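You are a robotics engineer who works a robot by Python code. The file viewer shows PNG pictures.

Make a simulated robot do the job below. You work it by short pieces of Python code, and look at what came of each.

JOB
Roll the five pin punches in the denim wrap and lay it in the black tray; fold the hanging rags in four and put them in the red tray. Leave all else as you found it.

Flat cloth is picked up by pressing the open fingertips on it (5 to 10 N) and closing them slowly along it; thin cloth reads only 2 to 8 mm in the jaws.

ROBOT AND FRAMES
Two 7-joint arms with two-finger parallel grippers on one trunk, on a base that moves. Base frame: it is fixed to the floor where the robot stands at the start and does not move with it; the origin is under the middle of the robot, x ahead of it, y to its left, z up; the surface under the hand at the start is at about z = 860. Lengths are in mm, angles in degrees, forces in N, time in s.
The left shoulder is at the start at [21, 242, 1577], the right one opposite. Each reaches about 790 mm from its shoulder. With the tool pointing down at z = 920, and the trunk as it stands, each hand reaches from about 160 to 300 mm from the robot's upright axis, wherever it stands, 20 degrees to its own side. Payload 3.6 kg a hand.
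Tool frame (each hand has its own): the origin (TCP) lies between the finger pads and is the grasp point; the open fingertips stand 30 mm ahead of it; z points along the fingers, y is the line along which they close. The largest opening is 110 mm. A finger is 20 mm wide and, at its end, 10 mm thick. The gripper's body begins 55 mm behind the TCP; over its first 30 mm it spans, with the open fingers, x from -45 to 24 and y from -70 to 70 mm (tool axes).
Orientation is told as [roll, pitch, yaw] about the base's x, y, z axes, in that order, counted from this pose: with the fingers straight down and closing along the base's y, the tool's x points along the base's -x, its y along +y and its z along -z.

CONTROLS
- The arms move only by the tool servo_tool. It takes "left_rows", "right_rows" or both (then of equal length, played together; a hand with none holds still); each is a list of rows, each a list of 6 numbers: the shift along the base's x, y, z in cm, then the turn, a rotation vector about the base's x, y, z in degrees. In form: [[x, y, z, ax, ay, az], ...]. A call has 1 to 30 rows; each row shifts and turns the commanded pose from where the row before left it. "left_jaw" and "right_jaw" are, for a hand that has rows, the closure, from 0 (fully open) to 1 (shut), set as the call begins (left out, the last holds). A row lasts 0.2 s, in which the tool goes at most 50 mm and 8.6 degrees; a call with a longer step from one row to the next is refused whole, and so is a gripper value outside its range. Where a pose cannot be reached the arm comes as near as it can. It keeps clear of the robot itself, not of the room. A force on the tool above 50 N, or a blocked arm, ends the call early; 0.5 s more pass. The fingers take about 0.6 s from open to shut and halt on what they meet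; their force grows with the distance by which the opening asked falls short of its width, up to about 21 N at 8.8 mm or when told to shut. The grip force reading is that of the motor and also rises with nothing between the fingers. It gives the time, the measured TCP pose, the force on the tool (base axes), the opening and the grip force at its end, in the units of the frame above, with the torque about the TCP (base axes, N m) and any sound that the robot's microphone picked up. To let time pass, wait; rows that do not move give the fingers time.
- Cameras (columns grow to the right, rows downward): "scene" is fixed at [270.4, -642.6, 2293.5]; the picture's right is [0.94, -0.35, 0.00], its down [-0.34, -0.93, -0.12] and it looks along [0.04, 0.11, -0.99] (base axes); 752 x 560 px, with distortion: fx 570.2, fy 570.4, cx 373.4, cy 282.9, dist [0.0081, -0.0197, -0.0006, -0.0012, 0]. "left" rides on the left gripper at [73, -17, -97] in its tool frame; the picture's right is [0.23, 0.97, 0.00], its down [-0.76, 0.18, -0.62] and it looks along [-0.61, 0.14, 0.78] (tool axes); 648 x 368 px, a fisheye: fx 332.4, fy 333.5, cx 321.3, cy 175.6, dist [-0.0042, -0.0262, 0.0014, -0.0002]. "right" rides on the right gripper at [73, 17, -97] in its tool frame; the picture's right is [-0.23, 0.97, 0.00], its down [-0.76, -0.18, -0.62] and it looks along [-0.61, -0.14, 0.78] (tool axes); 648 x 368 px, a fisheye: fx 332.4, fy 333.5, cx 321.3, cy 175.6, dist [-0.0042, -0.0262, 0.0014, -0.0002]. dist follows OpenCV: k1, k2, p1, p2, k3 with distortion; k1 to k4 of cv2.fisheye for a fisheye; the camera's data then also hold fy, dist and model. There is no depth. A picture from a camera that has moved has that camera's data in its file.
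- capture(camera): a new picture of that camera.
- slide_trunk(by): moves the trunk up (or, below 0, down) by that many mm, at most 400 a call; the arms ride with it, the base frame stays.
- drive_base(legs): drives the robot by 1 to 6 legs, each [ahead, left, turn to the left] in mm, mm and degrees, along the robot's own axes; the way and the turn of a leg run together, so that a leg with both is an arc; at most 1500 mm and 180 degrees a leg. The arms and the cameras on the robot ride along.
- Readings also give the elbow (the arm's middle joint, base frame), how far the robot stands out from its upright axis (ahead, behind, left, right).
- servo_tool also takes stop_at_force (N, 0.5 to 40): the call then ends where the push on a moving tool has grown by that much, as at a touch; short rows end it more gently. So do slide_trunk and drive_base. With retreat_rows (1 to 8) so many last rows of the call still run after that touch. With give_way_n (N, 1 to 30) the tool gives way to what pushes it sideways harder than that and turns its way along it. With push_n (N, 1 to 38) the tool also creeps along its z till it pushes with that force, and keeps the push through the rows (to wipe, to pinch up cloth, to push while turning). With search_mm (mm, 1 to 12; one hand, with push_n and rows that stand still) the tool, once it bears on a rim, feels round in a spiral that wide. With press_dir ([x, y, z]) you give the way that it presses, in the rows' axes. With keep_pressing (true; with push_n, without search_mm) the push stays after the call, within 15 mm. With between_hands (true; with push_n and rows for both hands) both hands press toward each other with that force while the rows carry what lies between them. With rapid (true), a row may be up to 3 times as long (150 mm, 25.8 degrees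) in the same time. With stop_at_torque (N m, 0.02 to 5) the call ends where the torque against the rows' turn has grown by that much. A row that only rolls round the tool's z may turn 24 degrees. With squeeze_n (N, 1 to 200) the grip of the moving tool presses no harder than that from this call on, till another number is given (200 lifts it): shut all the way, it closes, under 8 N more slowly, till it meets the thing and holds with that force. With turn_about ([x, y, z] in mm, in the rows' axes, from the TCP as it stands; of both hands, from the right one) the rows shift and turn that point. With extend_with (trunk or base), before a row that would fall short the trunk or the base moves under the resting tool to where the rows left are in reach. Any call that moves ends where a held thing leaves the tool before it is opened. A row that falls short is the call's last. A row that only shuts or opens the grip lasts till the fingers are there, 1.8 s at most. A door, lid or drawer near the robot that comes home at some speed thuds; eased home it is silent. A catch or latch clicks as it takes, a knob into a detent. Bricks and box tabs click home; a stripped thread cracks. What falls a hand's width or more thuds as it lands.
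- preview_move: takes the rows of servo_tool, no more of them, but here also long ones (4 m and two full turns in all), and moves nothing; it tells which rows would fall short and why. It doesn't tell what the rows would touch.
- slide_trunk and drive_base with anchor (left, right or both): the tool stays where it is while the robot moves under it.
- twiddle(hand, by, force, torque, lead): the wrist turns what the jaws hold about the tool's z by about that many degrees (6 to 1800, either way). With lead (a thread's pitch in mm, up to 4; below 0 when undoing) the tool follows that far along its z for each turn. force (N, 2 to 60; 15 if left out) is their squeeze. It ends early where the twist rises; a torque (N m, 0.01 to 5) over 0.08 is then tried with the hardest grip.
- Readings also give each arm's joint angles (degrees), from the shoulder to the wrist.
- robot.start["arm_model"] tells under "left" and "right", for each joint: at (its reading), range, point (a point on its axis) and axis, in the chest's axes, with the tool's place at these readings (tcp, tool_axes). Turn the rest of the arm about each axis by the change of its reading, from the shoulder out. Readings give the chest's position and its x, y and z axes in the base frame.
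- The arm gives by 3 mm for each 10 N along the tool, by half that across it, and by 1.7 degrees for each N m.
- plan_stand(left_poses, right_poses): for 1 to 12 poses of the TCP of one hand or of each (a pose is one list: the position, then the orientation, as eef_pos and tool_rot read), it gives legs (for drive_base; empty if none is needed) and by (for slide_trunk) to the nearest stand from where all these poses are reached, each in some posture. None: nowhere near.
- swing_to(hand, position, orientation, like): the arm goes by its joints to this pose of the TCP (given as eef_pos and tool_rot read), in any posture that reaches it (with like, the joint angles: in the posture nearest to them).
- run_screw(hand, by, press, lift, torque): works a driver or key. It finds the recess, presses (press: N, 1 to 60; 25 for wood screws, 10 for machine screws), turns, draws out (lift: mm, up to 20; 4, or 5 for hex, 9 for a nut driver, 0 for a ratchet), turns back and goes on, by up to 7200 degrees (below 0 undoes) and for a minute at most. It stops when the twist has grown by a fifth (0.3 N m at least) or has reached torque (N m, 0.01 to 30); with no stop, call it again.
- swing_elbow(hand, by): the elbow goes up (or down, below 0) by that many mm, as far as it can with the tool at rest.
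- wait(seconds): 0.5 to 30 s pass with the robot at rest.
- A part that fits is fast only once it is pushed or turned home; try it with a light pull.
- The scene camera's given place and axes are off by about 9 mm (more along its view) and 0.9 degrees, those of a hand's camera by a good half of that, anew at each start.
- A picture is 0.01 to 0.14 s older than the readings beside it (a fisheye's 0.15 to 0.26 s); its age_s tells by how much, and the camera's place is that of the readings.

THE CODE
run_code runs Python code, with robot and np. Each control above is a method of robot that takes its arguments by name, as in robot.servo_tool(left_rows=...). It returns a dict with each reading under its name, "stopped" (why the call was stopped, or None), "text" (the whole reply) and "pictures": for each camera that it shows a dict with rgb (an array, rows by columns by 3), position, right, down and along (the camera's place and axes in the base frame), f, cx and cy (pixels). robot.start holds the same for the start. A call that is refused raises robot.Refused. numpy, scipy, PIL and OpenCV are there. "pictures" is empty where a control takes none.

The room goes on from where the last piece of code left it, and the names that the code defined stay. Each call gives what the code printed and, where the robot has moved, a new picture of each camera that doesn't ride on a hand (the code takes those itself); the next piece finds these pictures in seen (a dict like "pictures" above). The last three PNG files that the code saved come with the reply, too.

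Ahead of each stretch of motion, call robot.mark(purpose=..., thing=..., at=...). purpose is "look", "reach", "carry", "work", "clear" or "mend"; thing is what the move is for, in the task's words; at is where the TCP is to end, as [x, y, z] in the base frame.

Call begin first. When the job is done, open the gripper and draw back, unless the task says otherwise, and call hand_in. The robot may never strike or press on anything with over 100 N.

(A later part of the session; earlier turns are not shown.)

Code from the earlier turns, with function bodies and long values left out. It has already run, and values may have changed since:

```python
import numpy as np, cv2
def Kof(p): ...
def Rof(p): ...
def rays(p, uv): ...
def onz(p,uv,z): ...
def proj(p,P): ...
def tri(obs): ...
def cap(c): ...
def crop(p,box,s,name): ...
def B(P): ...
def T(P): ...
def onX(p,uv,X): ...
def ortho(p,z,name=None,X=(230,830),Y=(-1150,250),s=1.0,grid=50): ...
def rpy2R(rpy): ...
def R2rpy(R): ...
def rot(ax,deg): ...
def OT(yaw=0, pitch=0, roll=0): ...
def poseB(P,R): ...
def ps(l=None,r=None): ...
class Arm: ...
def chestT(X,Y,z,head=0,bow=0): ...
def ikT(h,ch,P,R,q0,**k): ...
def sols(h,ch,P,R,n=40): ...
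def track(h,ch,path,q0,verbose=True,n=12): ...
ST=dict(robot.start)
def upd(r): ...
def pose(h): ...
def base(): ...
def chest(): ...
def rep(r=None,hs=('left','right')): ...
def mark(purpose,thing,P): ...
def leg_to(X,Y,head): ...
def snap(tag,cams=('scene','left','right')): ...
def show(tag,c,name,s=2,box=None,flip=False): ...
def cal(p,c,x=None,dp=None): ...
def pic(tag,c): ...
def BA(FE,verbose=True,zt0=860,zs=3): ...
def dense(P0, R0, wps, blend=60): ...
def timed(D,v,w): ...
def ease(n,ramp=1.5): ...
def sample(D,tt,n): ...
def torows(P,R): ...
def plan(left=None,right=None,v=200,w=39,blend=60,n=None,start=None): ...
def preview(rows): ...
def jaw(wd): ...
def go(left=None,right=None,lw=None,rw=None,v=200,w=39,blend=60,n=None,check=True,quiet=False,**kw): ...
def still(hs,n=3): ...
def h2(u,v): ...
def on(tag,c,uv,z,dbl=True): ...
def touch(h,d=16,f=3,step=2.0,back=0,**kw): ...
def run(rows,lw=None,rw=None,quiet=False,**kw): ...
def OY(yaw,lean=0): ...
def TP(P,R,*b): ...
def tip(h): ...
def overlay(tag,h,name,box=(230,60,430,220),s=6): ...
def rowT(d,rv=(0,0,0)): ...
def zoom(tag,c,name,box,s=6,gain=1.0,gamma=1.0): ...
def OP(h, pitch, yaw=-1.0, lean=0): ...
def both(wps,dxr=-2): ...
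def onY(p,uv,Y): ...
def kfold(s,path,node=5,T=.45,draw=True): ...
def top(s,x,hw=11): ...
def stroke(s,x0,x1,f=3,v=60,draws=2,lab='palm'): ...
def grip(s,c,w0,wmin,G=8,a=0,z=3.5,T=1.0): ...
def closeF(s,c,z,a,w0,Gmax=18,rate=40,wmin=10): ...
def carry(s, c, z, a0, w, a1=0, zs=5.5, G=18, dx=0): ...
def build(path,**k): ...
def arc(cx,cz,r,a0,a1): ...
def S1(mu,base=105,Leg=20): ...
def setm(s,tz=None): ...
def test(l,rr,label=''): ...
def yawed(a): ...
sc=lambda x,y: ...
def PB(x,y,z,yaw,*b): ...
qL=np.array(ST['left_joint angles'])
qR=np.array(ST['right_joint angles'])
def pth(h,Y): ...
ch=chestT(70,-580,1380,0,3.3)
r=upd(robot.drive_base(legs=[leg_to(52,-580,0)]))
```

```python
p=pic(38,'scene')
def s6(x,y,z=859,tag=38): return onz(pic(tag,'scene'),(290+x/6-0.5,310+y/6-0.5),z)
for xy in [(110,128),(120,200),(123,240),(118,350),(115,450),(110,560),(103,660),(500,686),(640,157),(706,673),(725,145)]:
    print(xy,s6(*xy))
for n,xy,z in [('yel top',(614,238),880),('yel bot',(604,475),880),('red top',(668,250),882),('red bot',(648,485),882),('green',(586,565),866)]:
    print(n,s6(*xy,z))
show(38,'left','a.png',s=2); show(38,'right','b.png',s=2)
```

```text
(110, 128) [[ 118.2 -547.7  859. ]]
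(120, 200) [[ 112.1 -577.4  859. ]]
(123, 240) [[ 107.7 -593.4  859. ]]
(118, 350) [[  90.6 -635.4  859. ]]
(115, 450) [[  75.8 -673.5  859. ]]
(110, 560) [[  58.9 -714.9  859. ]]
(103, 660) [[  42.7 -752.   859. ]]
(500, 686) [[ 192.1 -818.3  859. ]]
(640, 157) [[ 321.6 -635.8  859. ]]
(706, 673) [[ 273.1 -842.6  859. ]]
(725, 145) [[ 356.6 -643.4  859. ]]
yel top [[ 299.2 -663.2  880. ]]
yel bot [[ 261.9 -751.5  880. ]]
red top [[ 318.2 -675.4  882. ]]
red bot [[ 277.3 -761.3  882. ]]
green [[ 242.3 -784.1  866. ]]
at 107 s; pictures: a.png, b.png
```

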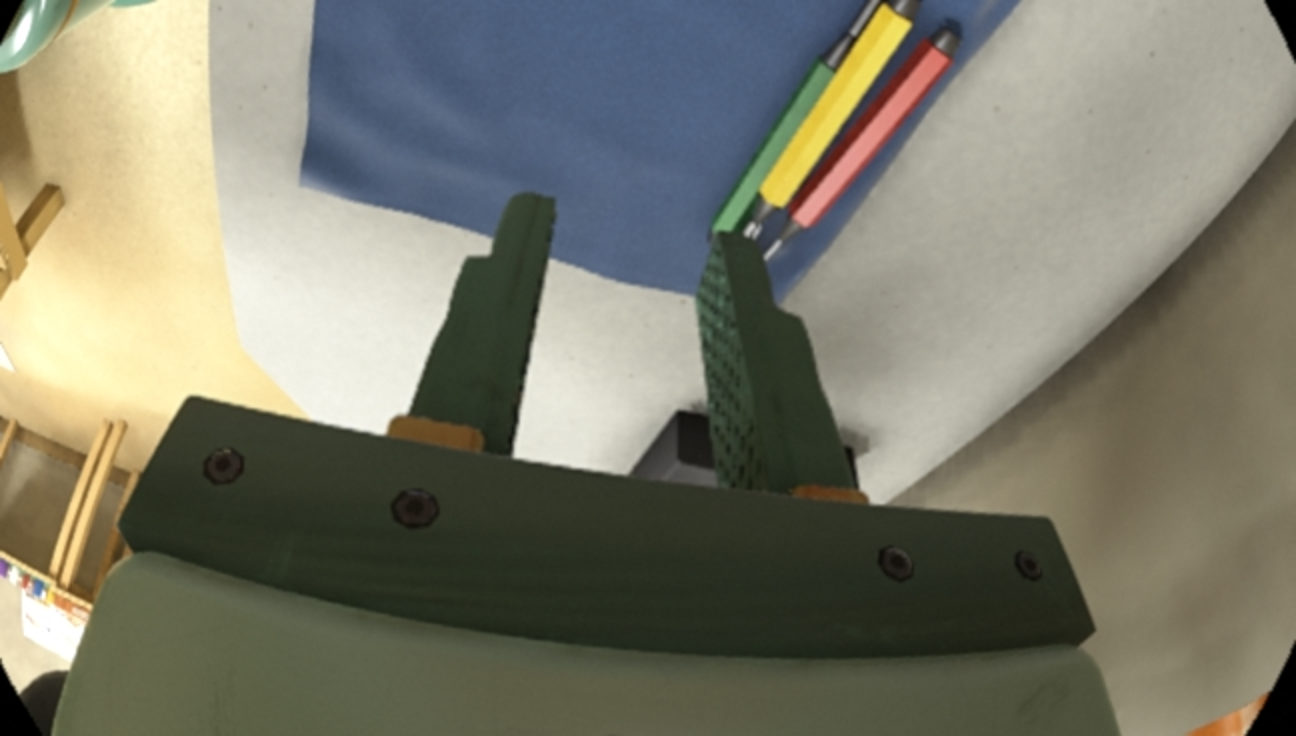

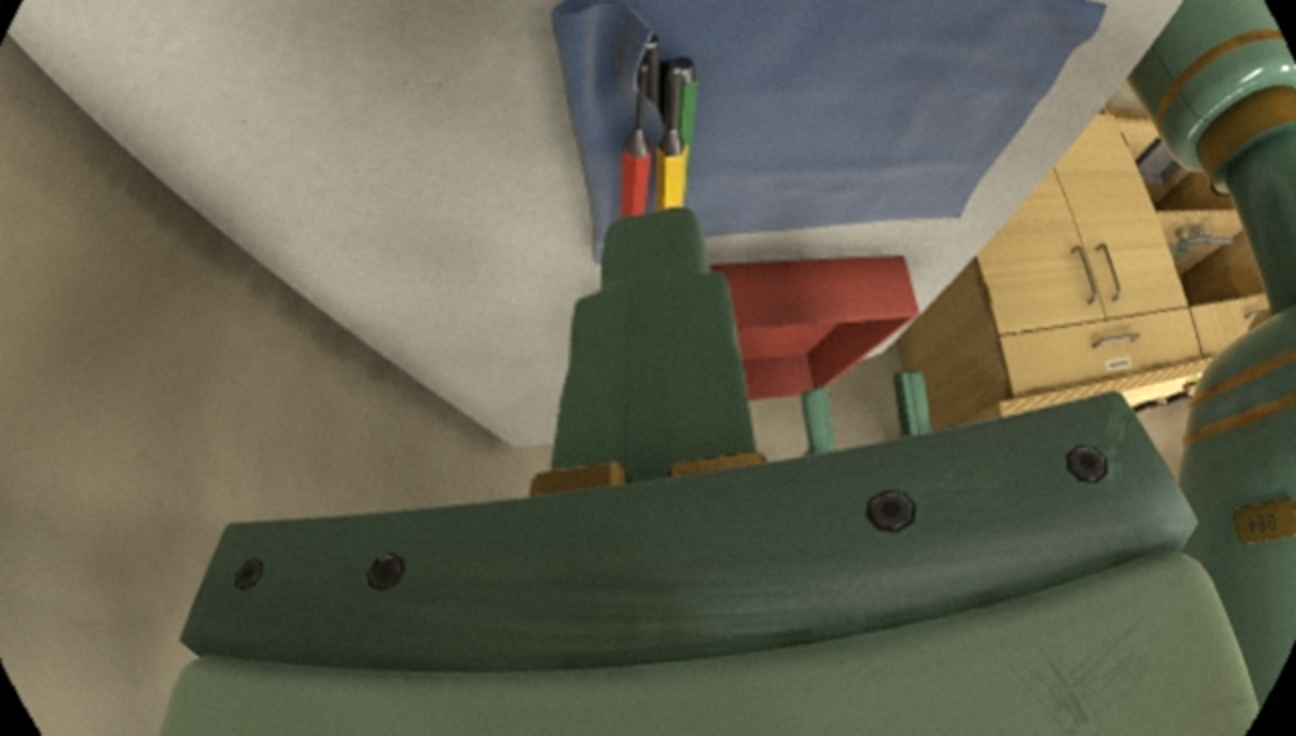

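```python
def s6(x,y,z=859,tag=38): return T(onz(pic(tag,'scene'),(290+x/6-0.5,310+y/6-0.5),z)[0])
RL=OP('left',0); RR=OP('right',0)
mark('reach','near edge of the denim wrap',(336,-580,890))
r=go(left=[TP((350,-516,935),RL),TP((337,-514,888),RL)],right=[TP((360,-655,945),RR),TP((335,-646,888),RR)],lw=32,rw=32,squeeze_n=200)
snap(39)
show(39,'left','a.png',s=2); show(39,'right','b.png',s=2)
```

```text
left: P[ 336.9 -514.1  918.1] z[0.0, -0.0, -1.0] y[1.0, -0.01, 0.0] w=31.7 gf=0.1 F[-0.1  0.2  0. ] q[43, 25, -89, 104, 73, -100, 22] el[276, -237, 1165]
right: P[ 334.8 -645.3  918.2] z[0.0, 0.0, -1.0] y[-1.0, 0.02, 0.0] w=32.0 gf=0.0 F[-0.   0.1 -0.4] q[-1, -3, -32, 104, 130, 129, 76] el[89, -795, 1074]
t 109.7 base [  52.5 -586.8   -0.2] chest [  60.7 -582.8 1386.5]
at 110 s; pictures: scene, a.png, b.png
```

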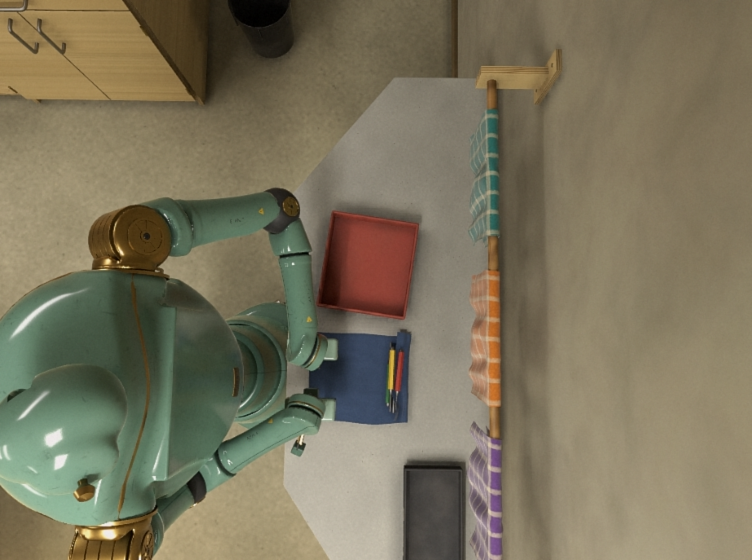

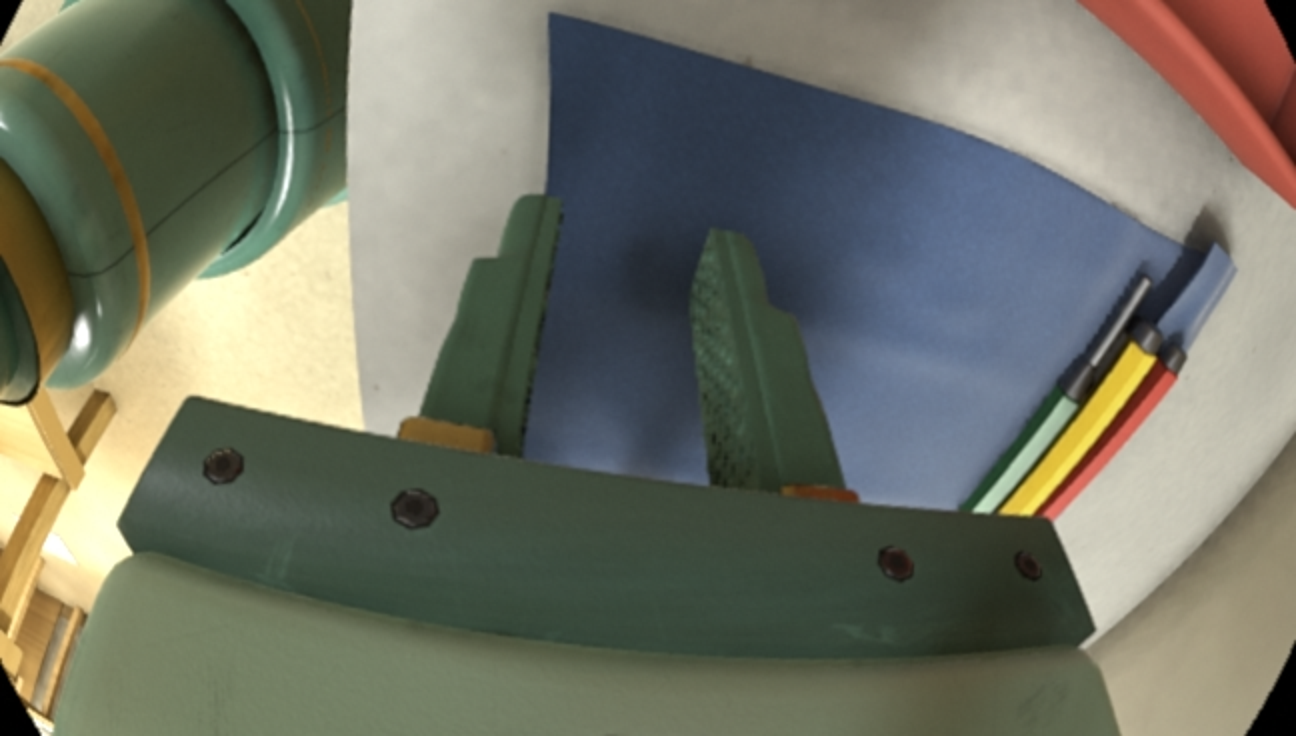

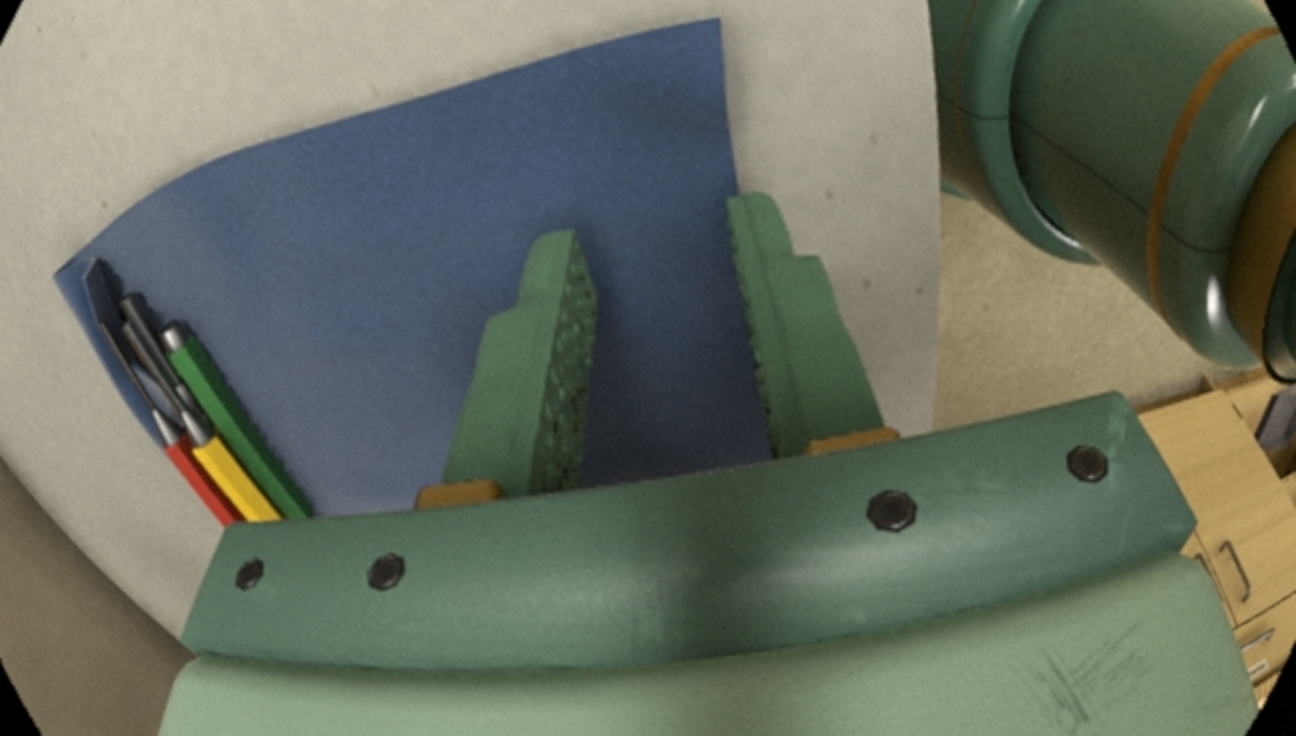

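```python
print('L edge',on(39,'left',[(549,13),(551,100),(547,190)],859.5))
print('R edge',on(39,'right',[(719,18),(725,100),(738,192)],859.5))
print('L green/yellow/red',on(39,'left',[(1068,395),(975,510)],868),on(39,'left',[(1143,345)],882),on(39,'left',[(1170,368)],884))
print('R green/yellow/red',on(39,'right',[(185,350),(295,510)],868),on(39,'right',[(203,445)],882),on(39,'right',[(177,445)],884))
print(tip('left'),tip('right'))
```

```text
L edge [[ 309.8 -474.6  859.5]
 [ 313.8 -496.7  859.5]
 [ 316.4 -521.7  859.5]]
R edge [[ 310.2 -689.3  859.5]
 [ 312.9 -668.9  859.5]
 [ 314.3 -643.8  859.5]]
L green/yellow/red [[ 509.  -551.6  868. ]
 [ 505.8 -618.6  868. ]] [[ 512.2 -515.4  882. ]] [[ 532.9 -520.   884. ]]
R green/yellow/red [[ 501.5 -643.6  868. ]
 [ 507.4 -559.4  868. ]] [[ 508.8 -612.5  882. ]] [[ 520.  -616.2  884. ]]
[ 337.  -514.1  888.1] [ 334.8 -645.3  888.2]
at 110 s; pictures: none, as the robot has not moved
```

```python
H=('left','right')
mark('reach','near edge of the denim wrap',(338,-580,890))
go(left=[TP((337.5,-514,862),RL)],right=[TP((337.5,-645.5,863),RR)],v=90,quiet=True)
mark('work','near edge of the denim wrap',(351,-580,889))
run(still(H,3),push_n=6)
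for w_ in (23,14,0):
    rows={h:[rowT((2.25,0,0))]*2+[[0]*6]*(1 if w_ else 2) for h in H}
    r=run(rows,lw=w_,rw=w_,push_n=6,quiet=(w_!=0))
snap(40)
show(40,'left','a.png',s=2); show(40,'right','b.png',s=2)
```

```text
left: P[ 337.  -513.4  890. ] z[0.0, 0.0, -1.0] y[1.0, -0.02, 0.0] w=31.7 gf=0.0 F[0.1 1.5 8. ] q[41, 23, -89, 98, 69, -95, 17] el[268, -243, 1156]
right: P[ 337.4 -645.5  890.4] z[-0.0, 0.0, -1.0] y[-1.0, 0.02, 0.0] w=32.0 gf=0.0 F[-0.2 -1.1  6.1] q[-1, -2, -32, 98, 136, 120, 82] el[92, -797, 1075]
t 111.6 base [  52.5 -586.8   -0.2] chest [  59.7 -582.5 1387. ]
left: P[ 351.  -514.2  889.8] z[-0.01, -0.01, -1.0] y[1.0, -0.02, -0.01] w=2.3 gf=21.2 F[-1.  -0.6  4.5] q[42, 23, -88, 96, 70, -94, 14] el[273, -247, 1159]
right: P[ 350.2 -645.   890.5] z[0.0, 0.01, -1.0] y[-1.0, 0.02, 0.0] w=0.0 gf=16.2 F[-1.8  0.4  5.8] q[1, -3, -30, 96, 137, 119, 81] el[101, -793, 1075]
t 114.4 base [  52.5 -586.8   -0.2] chest [  59.8 -582.5 1386.7]
at 114 s; pictures: scene, a.png, b.png
```

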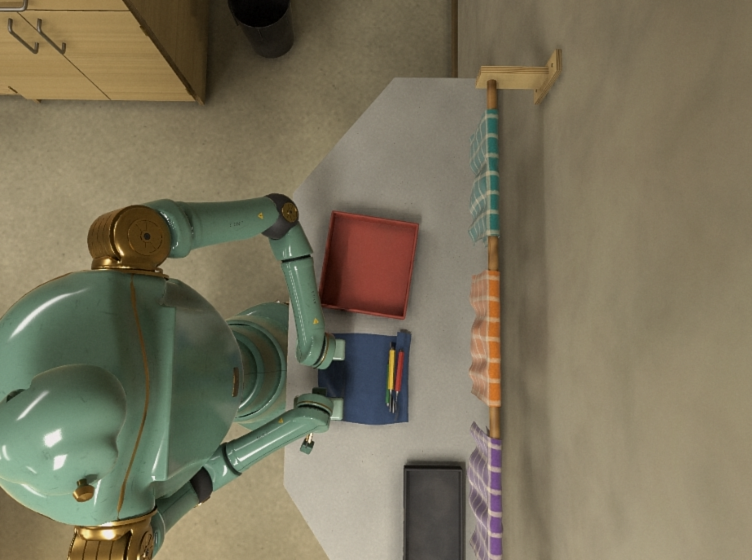

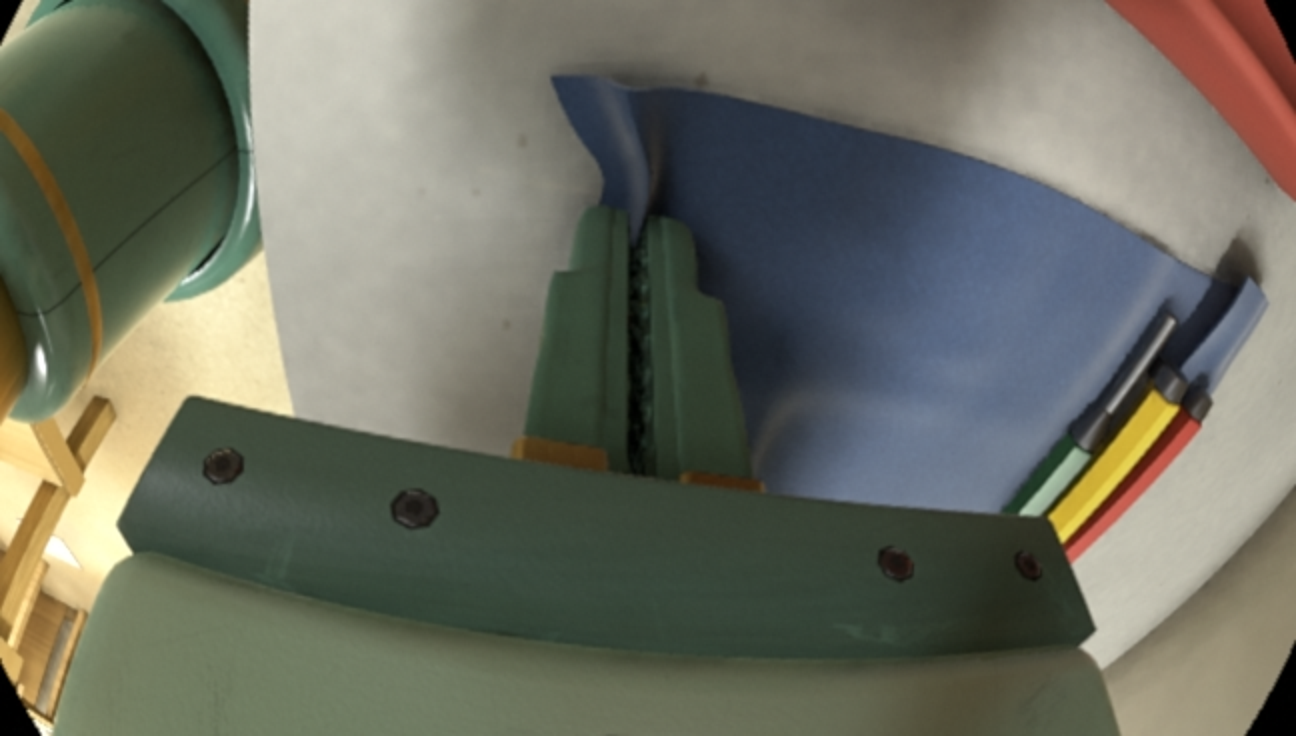

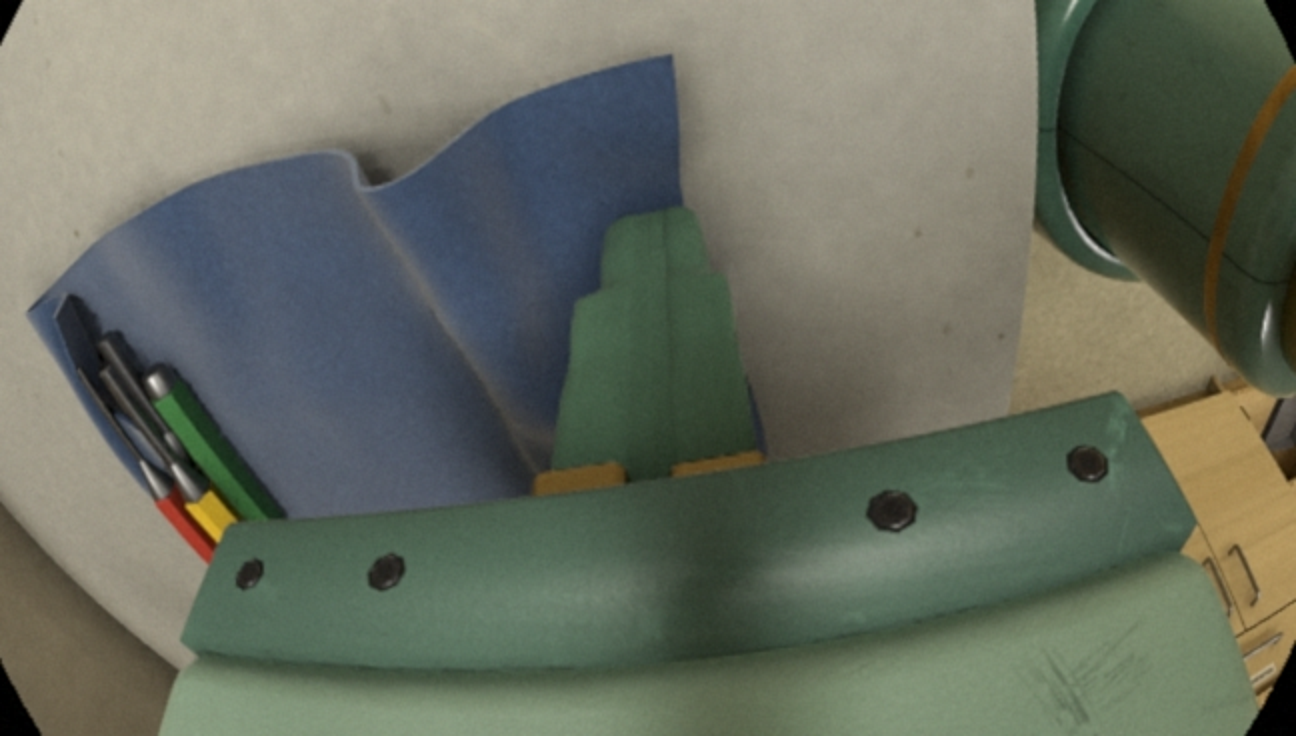

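```python
mark('mend','near edge of the denim wrap',(339,-645,890))
r=run({'right':[rowT((-5,0,0)),rowT((-5,0,0)),rowT((-1,0,0),(0,0.5,0)),rowT((0,0,0),(0,0.5,0)),[0]*6,[0]*6]},rw=36,push_n=6)
print(T(ST['right_torque']*np.array(1000)),T(np.array(ST['right_mean force'])))
print(pose('right')[1].round(3))
snap(41)
show(41,'left','a.png',s=2); show(41,'right','b.png',s=2)
```

```text
right: P[ 340.4 -644.7  890.3] z[-0.01, 0.0, -1.0] y[-1.0, 0.02, 0.01] w=35.6 gf=0.0 F[2.  1.3 7.6] q[0, -3, -31, 97, 136, 120, 81] el[95, -794, 1075]
t 115.9 base [  52.5 -586.8   -0.2] chest [  60.  -582.5 1386.8]
[-20.1  24.4 -20. ] [1.5 1.1 5.8]
[[-0. -1. -0.]
 [-1.  0.  0.]
 [-0.  0. -1.]]
at 116 s; pictures: scene, a.png, b.png
```

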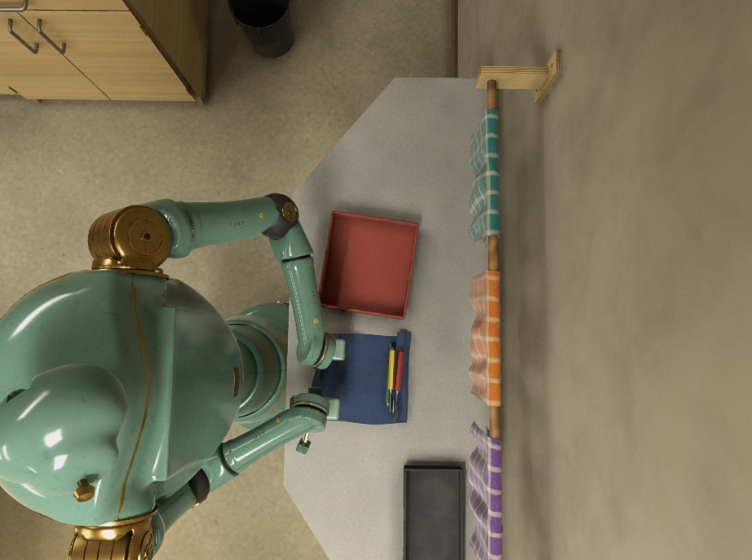

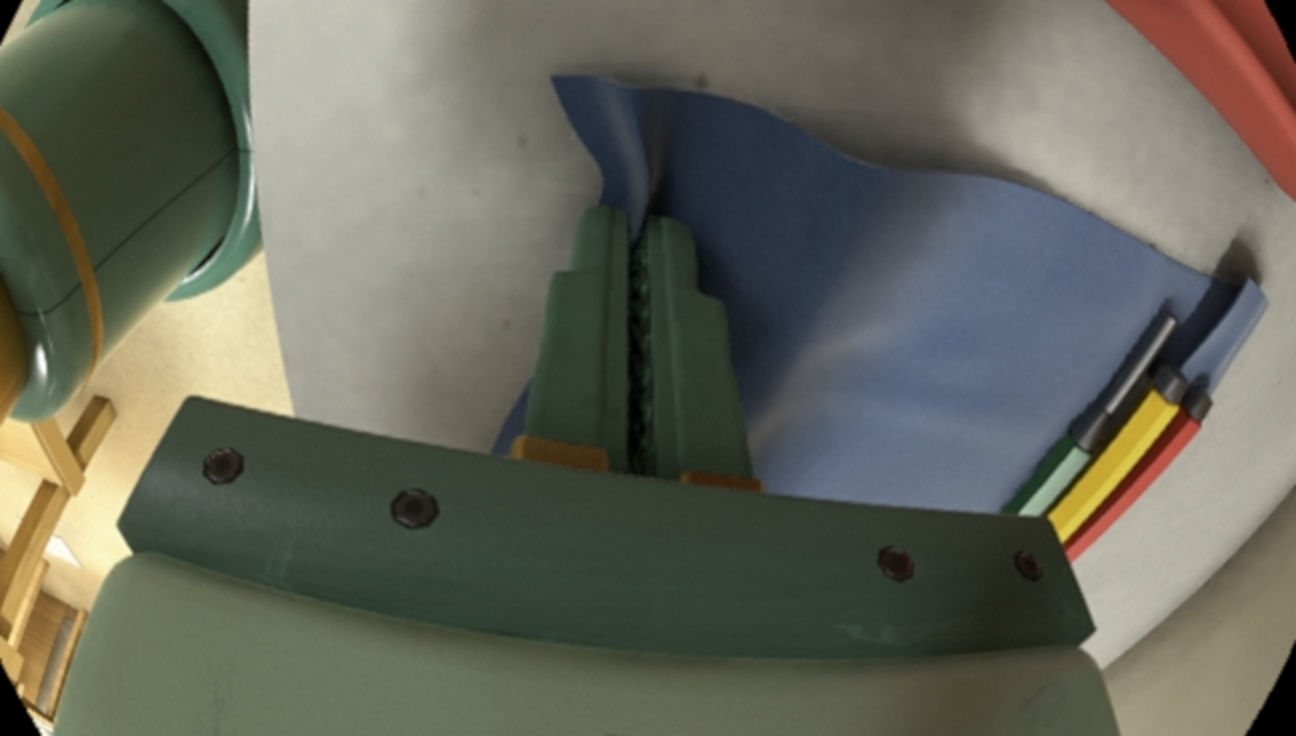

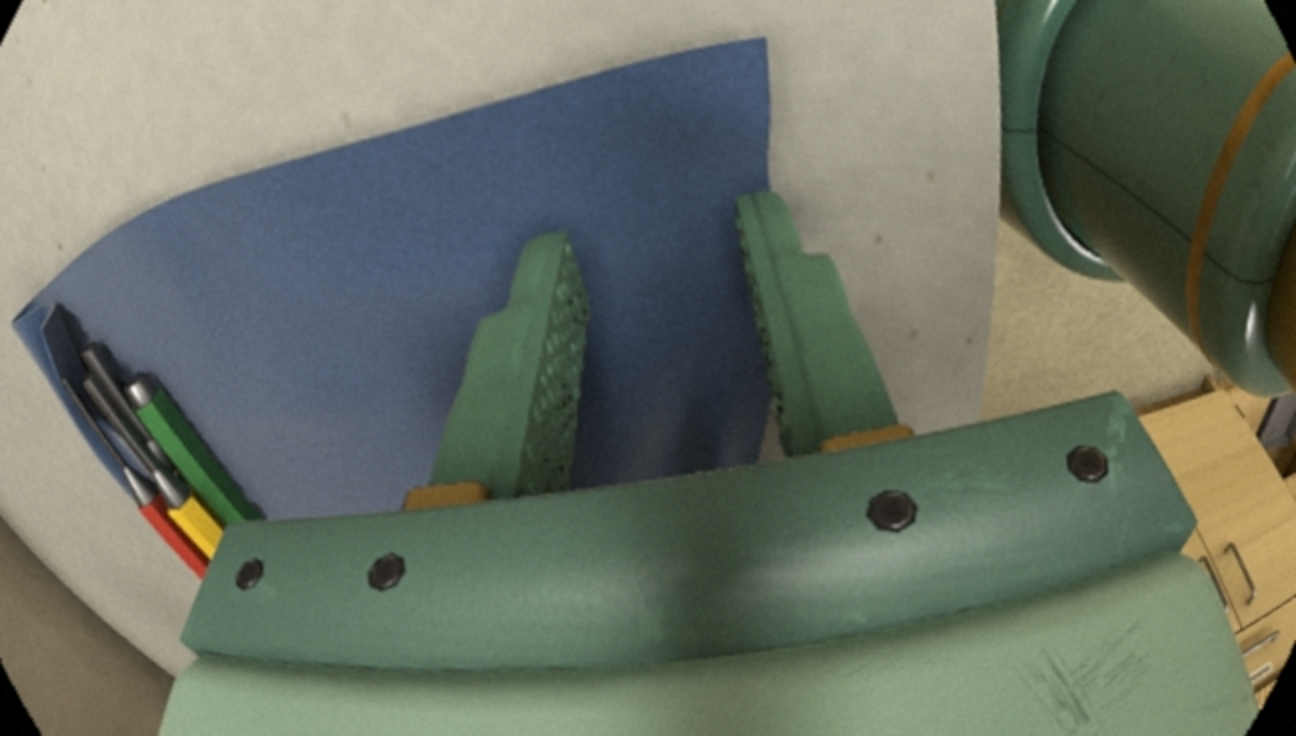

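```python
def share(h):
    F=T(np.array(ST[h+'_force'])); M=T(np.array(ST[h+'_torque'])*1000); P,R=pose(h); a=30*R[:,2]
    M2=M-np.cross(a,F)
    return 'F',F,'load centre dX,dY',round(-M2[1]/F[2],1),round(M2[0]/F[2],1)
r=run({'right':[rowT((0.5,0,0),(0,0.8,0)),[0]*6,[0]*6]},push_n=7)
print(share('right'), pose('right')[1][:,2].tolist())
```

```text
right: P[ 340.6 -644.9  890.4] z[-0.02, 0.01, -1.0] y[-1.0, 0.02, 0.02] w=36.0 gf=0.4 F[0.6 1.1 7.1] q[0, -3, -31, 97, 136, 121, 80] el[97, -794, 1075]
t 116.6 base [  52.5 -586.8   -0.2] chest [  59.8 -582.5 1386.8]
('F', array([0.6, 1.1, 7.1]), 'load centre dX,dY', np.float64(24.6), np.float64(-3.6)) [-0.022572732336419262, 0.005708595771034621, -0.9997289050983729]
at 117 s; pictures: scene
```

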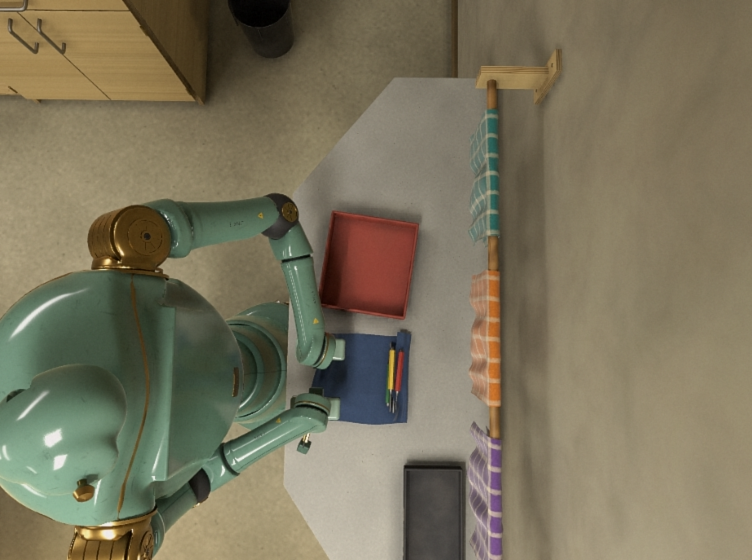

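```python
r=run({'right':[rowT((0,0,0),(0,-0.5,0)),[0]*6,[0]*6]},push_n=8)
print(share('right'), pose('right')[1][:,2].tolist())
```

```text
right: P[ 340.5 -644.7  890.3] z[-0.02, -0.0, -1.0] y[-1.0, 0.02, 0.02] w=36.0 gf=0.1 F[0.4 1.2 7.6] q[0, -3, -31, 97, 136, 121, 80] el[96, -793, 1075]
t 117.4 base [  52.5 -586.8   -0.2] chest [  60.  -582.5 1386.8]
('F', array([0.4, 1.2, 7.6]), 'load centre dX,dY', np.float64(12.4), np.float64(-6.7)) [-0.015740419327785877, -0.0014157810825539236, -0.9998751095828476]
at 117 s; pictures: scene
```

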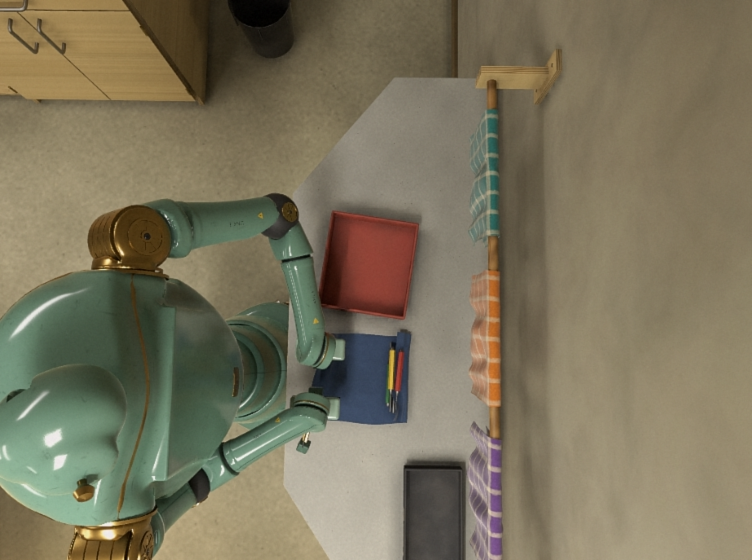

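```python
mark('work','near edge of the denim wrap',(353,-645,890))
r=run({'right':[rowT((2.2,0,0),(0,-0.2,0)),rowT((2.2,0,0)),[0]*6]},rw=26,push_n=8)
print(share('right'), pose('right')[1][:,2].tolist())
snap(42,['right']); show(42,'right','b.png',s=2)
```

```text
right: P[ 344.4 -644.8  890.2] z[-0.02, 0.0, -1.0] y[-1.0, 0.02, 0.02] w=26.1 gf=0.0 F[-2.1  0.3  8.4] q[0, -3, -30, 96, 136, 120, 80] el[98, -792, 1075]
t 118.3 base [  52.5 -586.8   -0.2] chest [  59.7 -582.5 1386.8]
('F', array([-2.1,  0.3,  8.4]), 'load centre dX,dY', np.float64(6.5), np.float64(-6.7)) [-0.015667325547350813, 0.0020736795513244706, -0.9998751095828475]
at 118 s; pictures: scene, b.png
```

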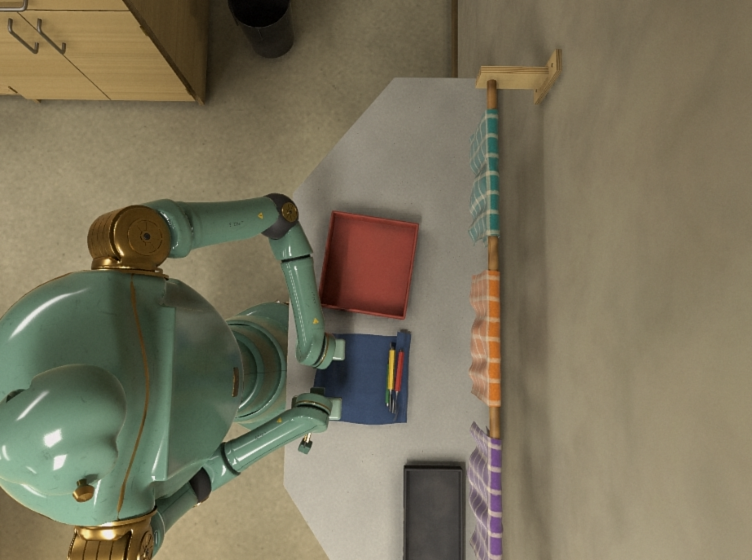

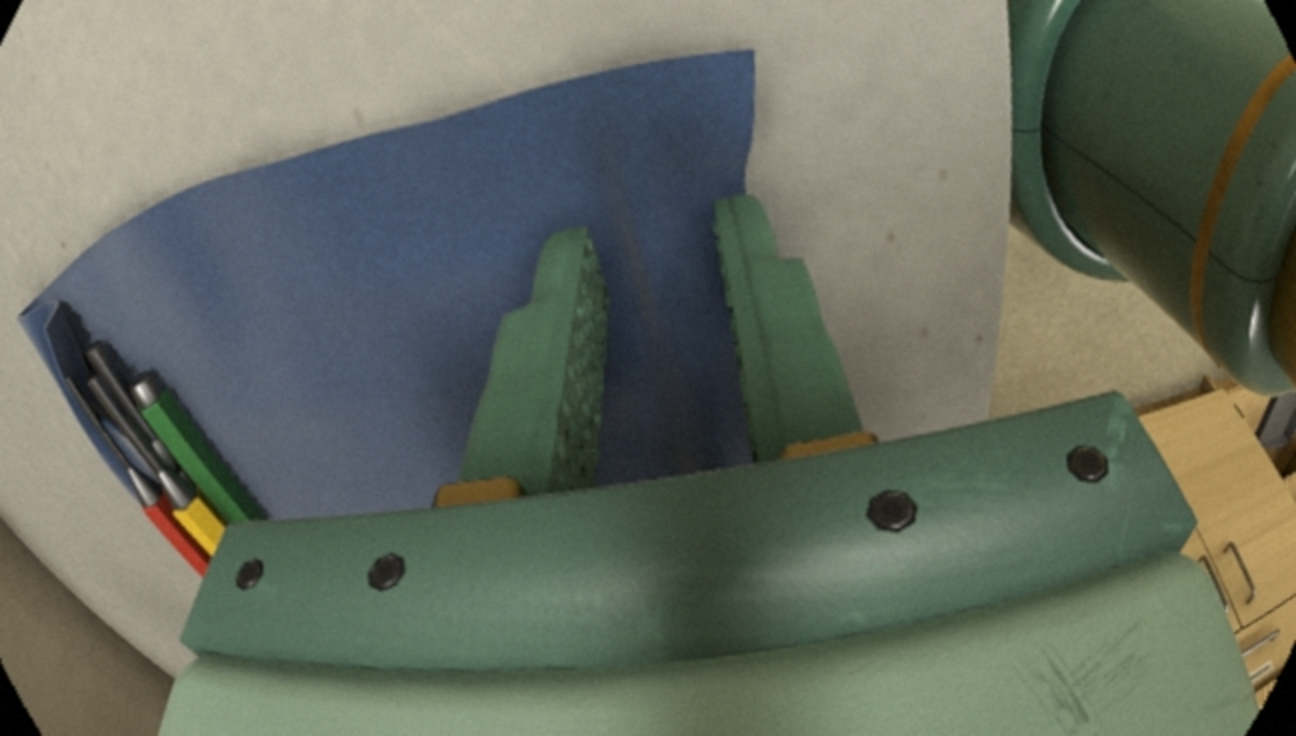

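```python
r=run({'right':[rowT((2.3,0,0)),rowT((2.3,0,0)),[0]*6]},rw=15,push_n=8,quiet=True)
r=run({'right':[rowT((2.3,0,0)),rowT((2.3,0,0)),[0]*6,[0]*6]},rw=0,push_n=7)
snap(43); show(43,'left','a.png',s=2); show(43,'right','b.png',s=2); rep()
```

```text
right: P[ 353.7 -645.   890.1] z[-0.02, 0.0, -1.0] y[-1.0, 0.02, 0.02] w=7.9 gf=10.4 F[-2.  -0.2  8.6] q[2, -4, -30, 94, 136, 121, 80] el[107, -790, 1076]
t 120.1 base [  52.5 -586.8   -0.2] chest [  59.6 -582.5 1386.8]
left: P[ 351.  -514.2  889.7] z[-0.01, -0.01, -1.0] y[1.0, -0.02, -0.01] w=2.3 gf=20.6 F[-0.9 -0.9  4.9] q[42, 23, -88, 96, 70, -94, 14] el[273, -247, 1159]
right: P[ 353.7 -645.   890.1] z[-0.02, 0.0, -1.0] y[-1.0, 0.02, 0.02] w=7.9 gf=10.4 F[-2.  -0.2  8.6] q[2, -4, -30, 94, 136, 121, 80] el[107, -790, 1076]
t 120.1 base [  52.5 -586.8   -0.2] chest [  59.6 -582.5 1386.8]
at 120 s; pictures: scene, a.png, b.png
```

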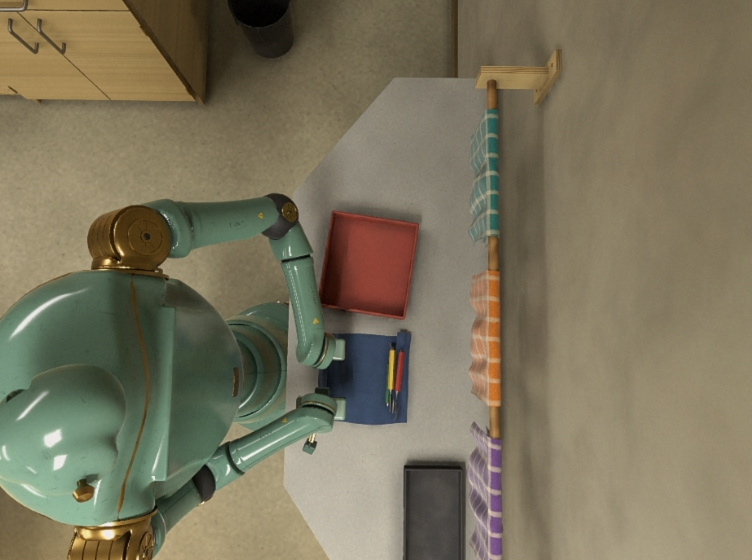

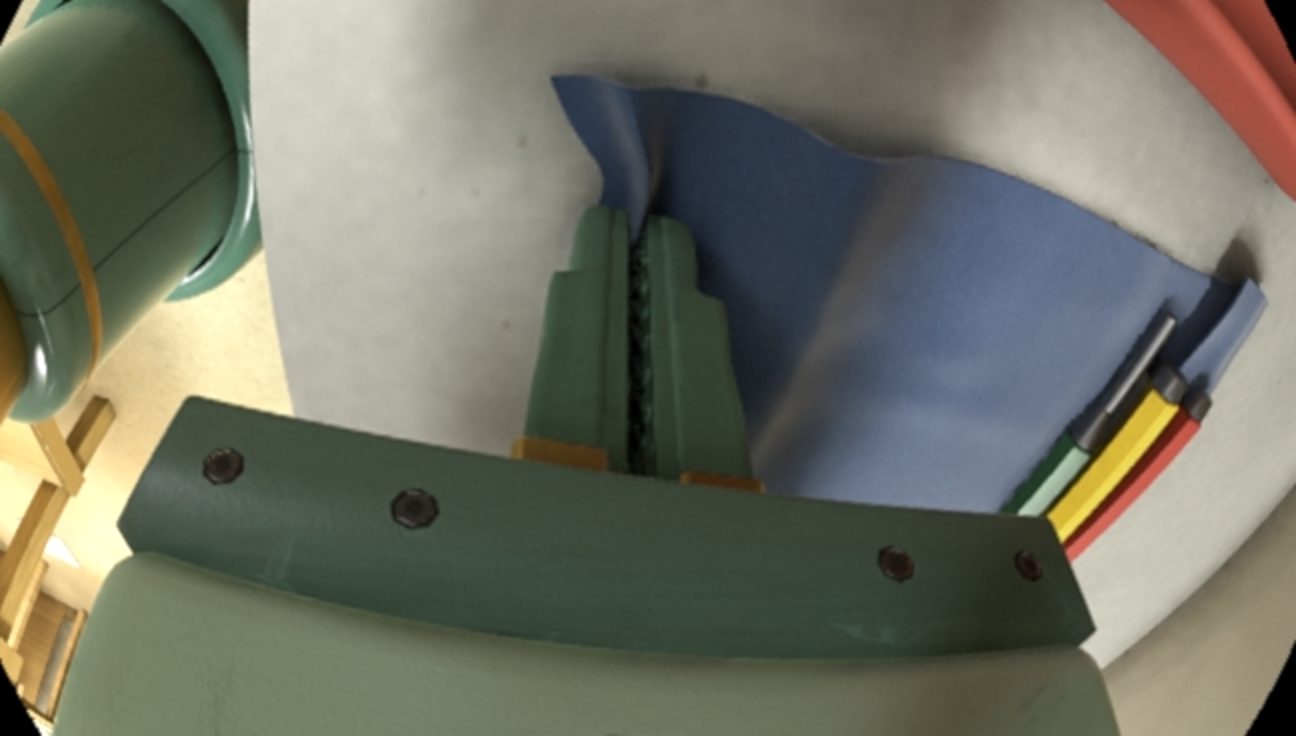

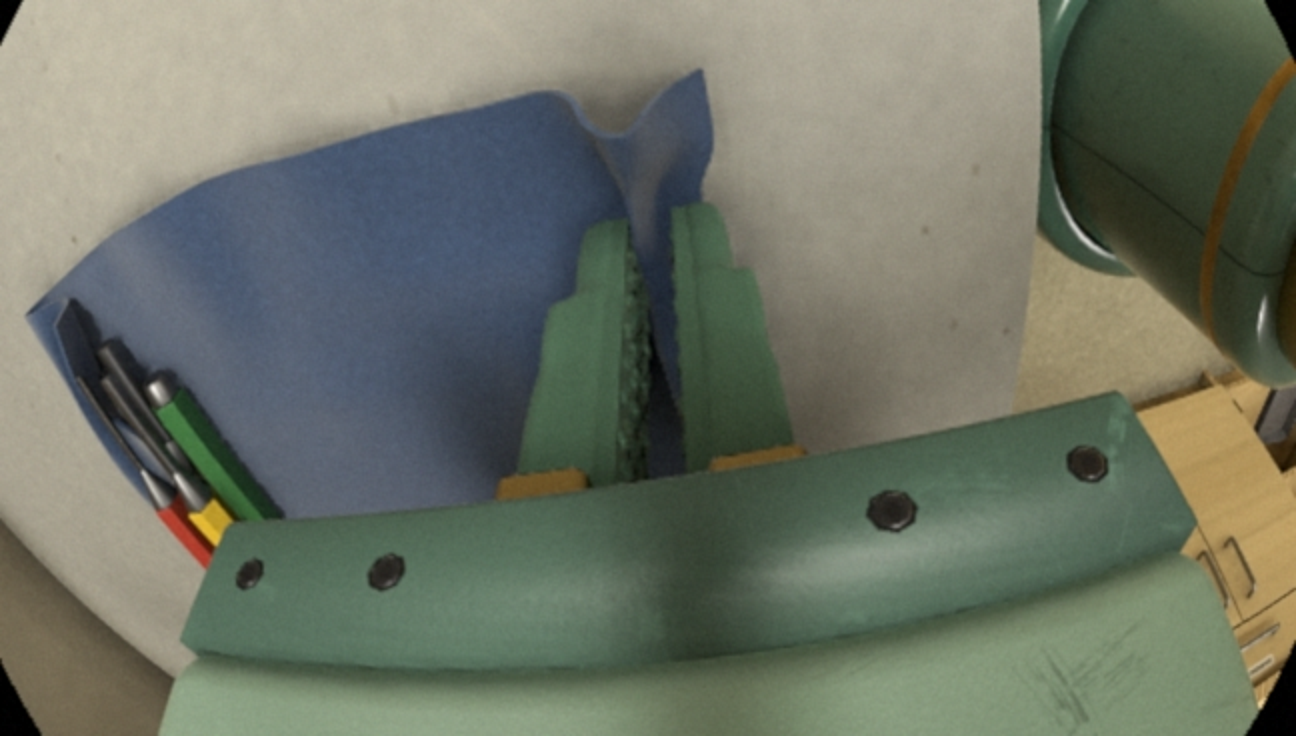

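```python
YL,YR=-515,-645
def both(pts,dl=0):
    return dict(left=[TP((x+dl*k,YL-(x-350)*0.012,z),OP('left',p_)) for x,z,p_,k in pts],right=[TP((x,YR-(x-350)*0.012,z),OP('right',p_)) for x,z,p_,k in pts])
mark('work','denim wrap: fold the long end over the punches',(570,-582,995))
r=go(**both([(368,895,0,0),(410,955,-2,0),(490,992,-8,0),(578,965,-16,0)]),v=130,blend=50)
snap(44); show(44,'left','a.png',s=2); show(44,'right','b.png',s=2); zoom(44,'scene','c.png',(320,310,480,440),6)
```

```text
left: P[ 570.  -516.6  991.9] z[0.28, 0.0, -0.96] y[0.96, -0.02, 0.28] w=2.3 gf=20.8 F[ 0.  -0.3 -0.6] q[58, 14, -78, 73, 71, -90, -5] el[342, -291, 1223]
right: P[ 570.1 -647.6  991.5] z[0.28, -0.01, -0.96] y[-0.96, 0.01, -0.28] w=7.9 gf=9.7 F[0.  0.5 0.1] q[31, -11, -20, 73, 139, 108, 78] el[253, -756, 1134]
t 123.0 base [  52.5 -586.8   -0.2] chest [  60.9 -582.7 1387.1]
at 123 s; pictures: scene, a.png, b.png, c.png
```

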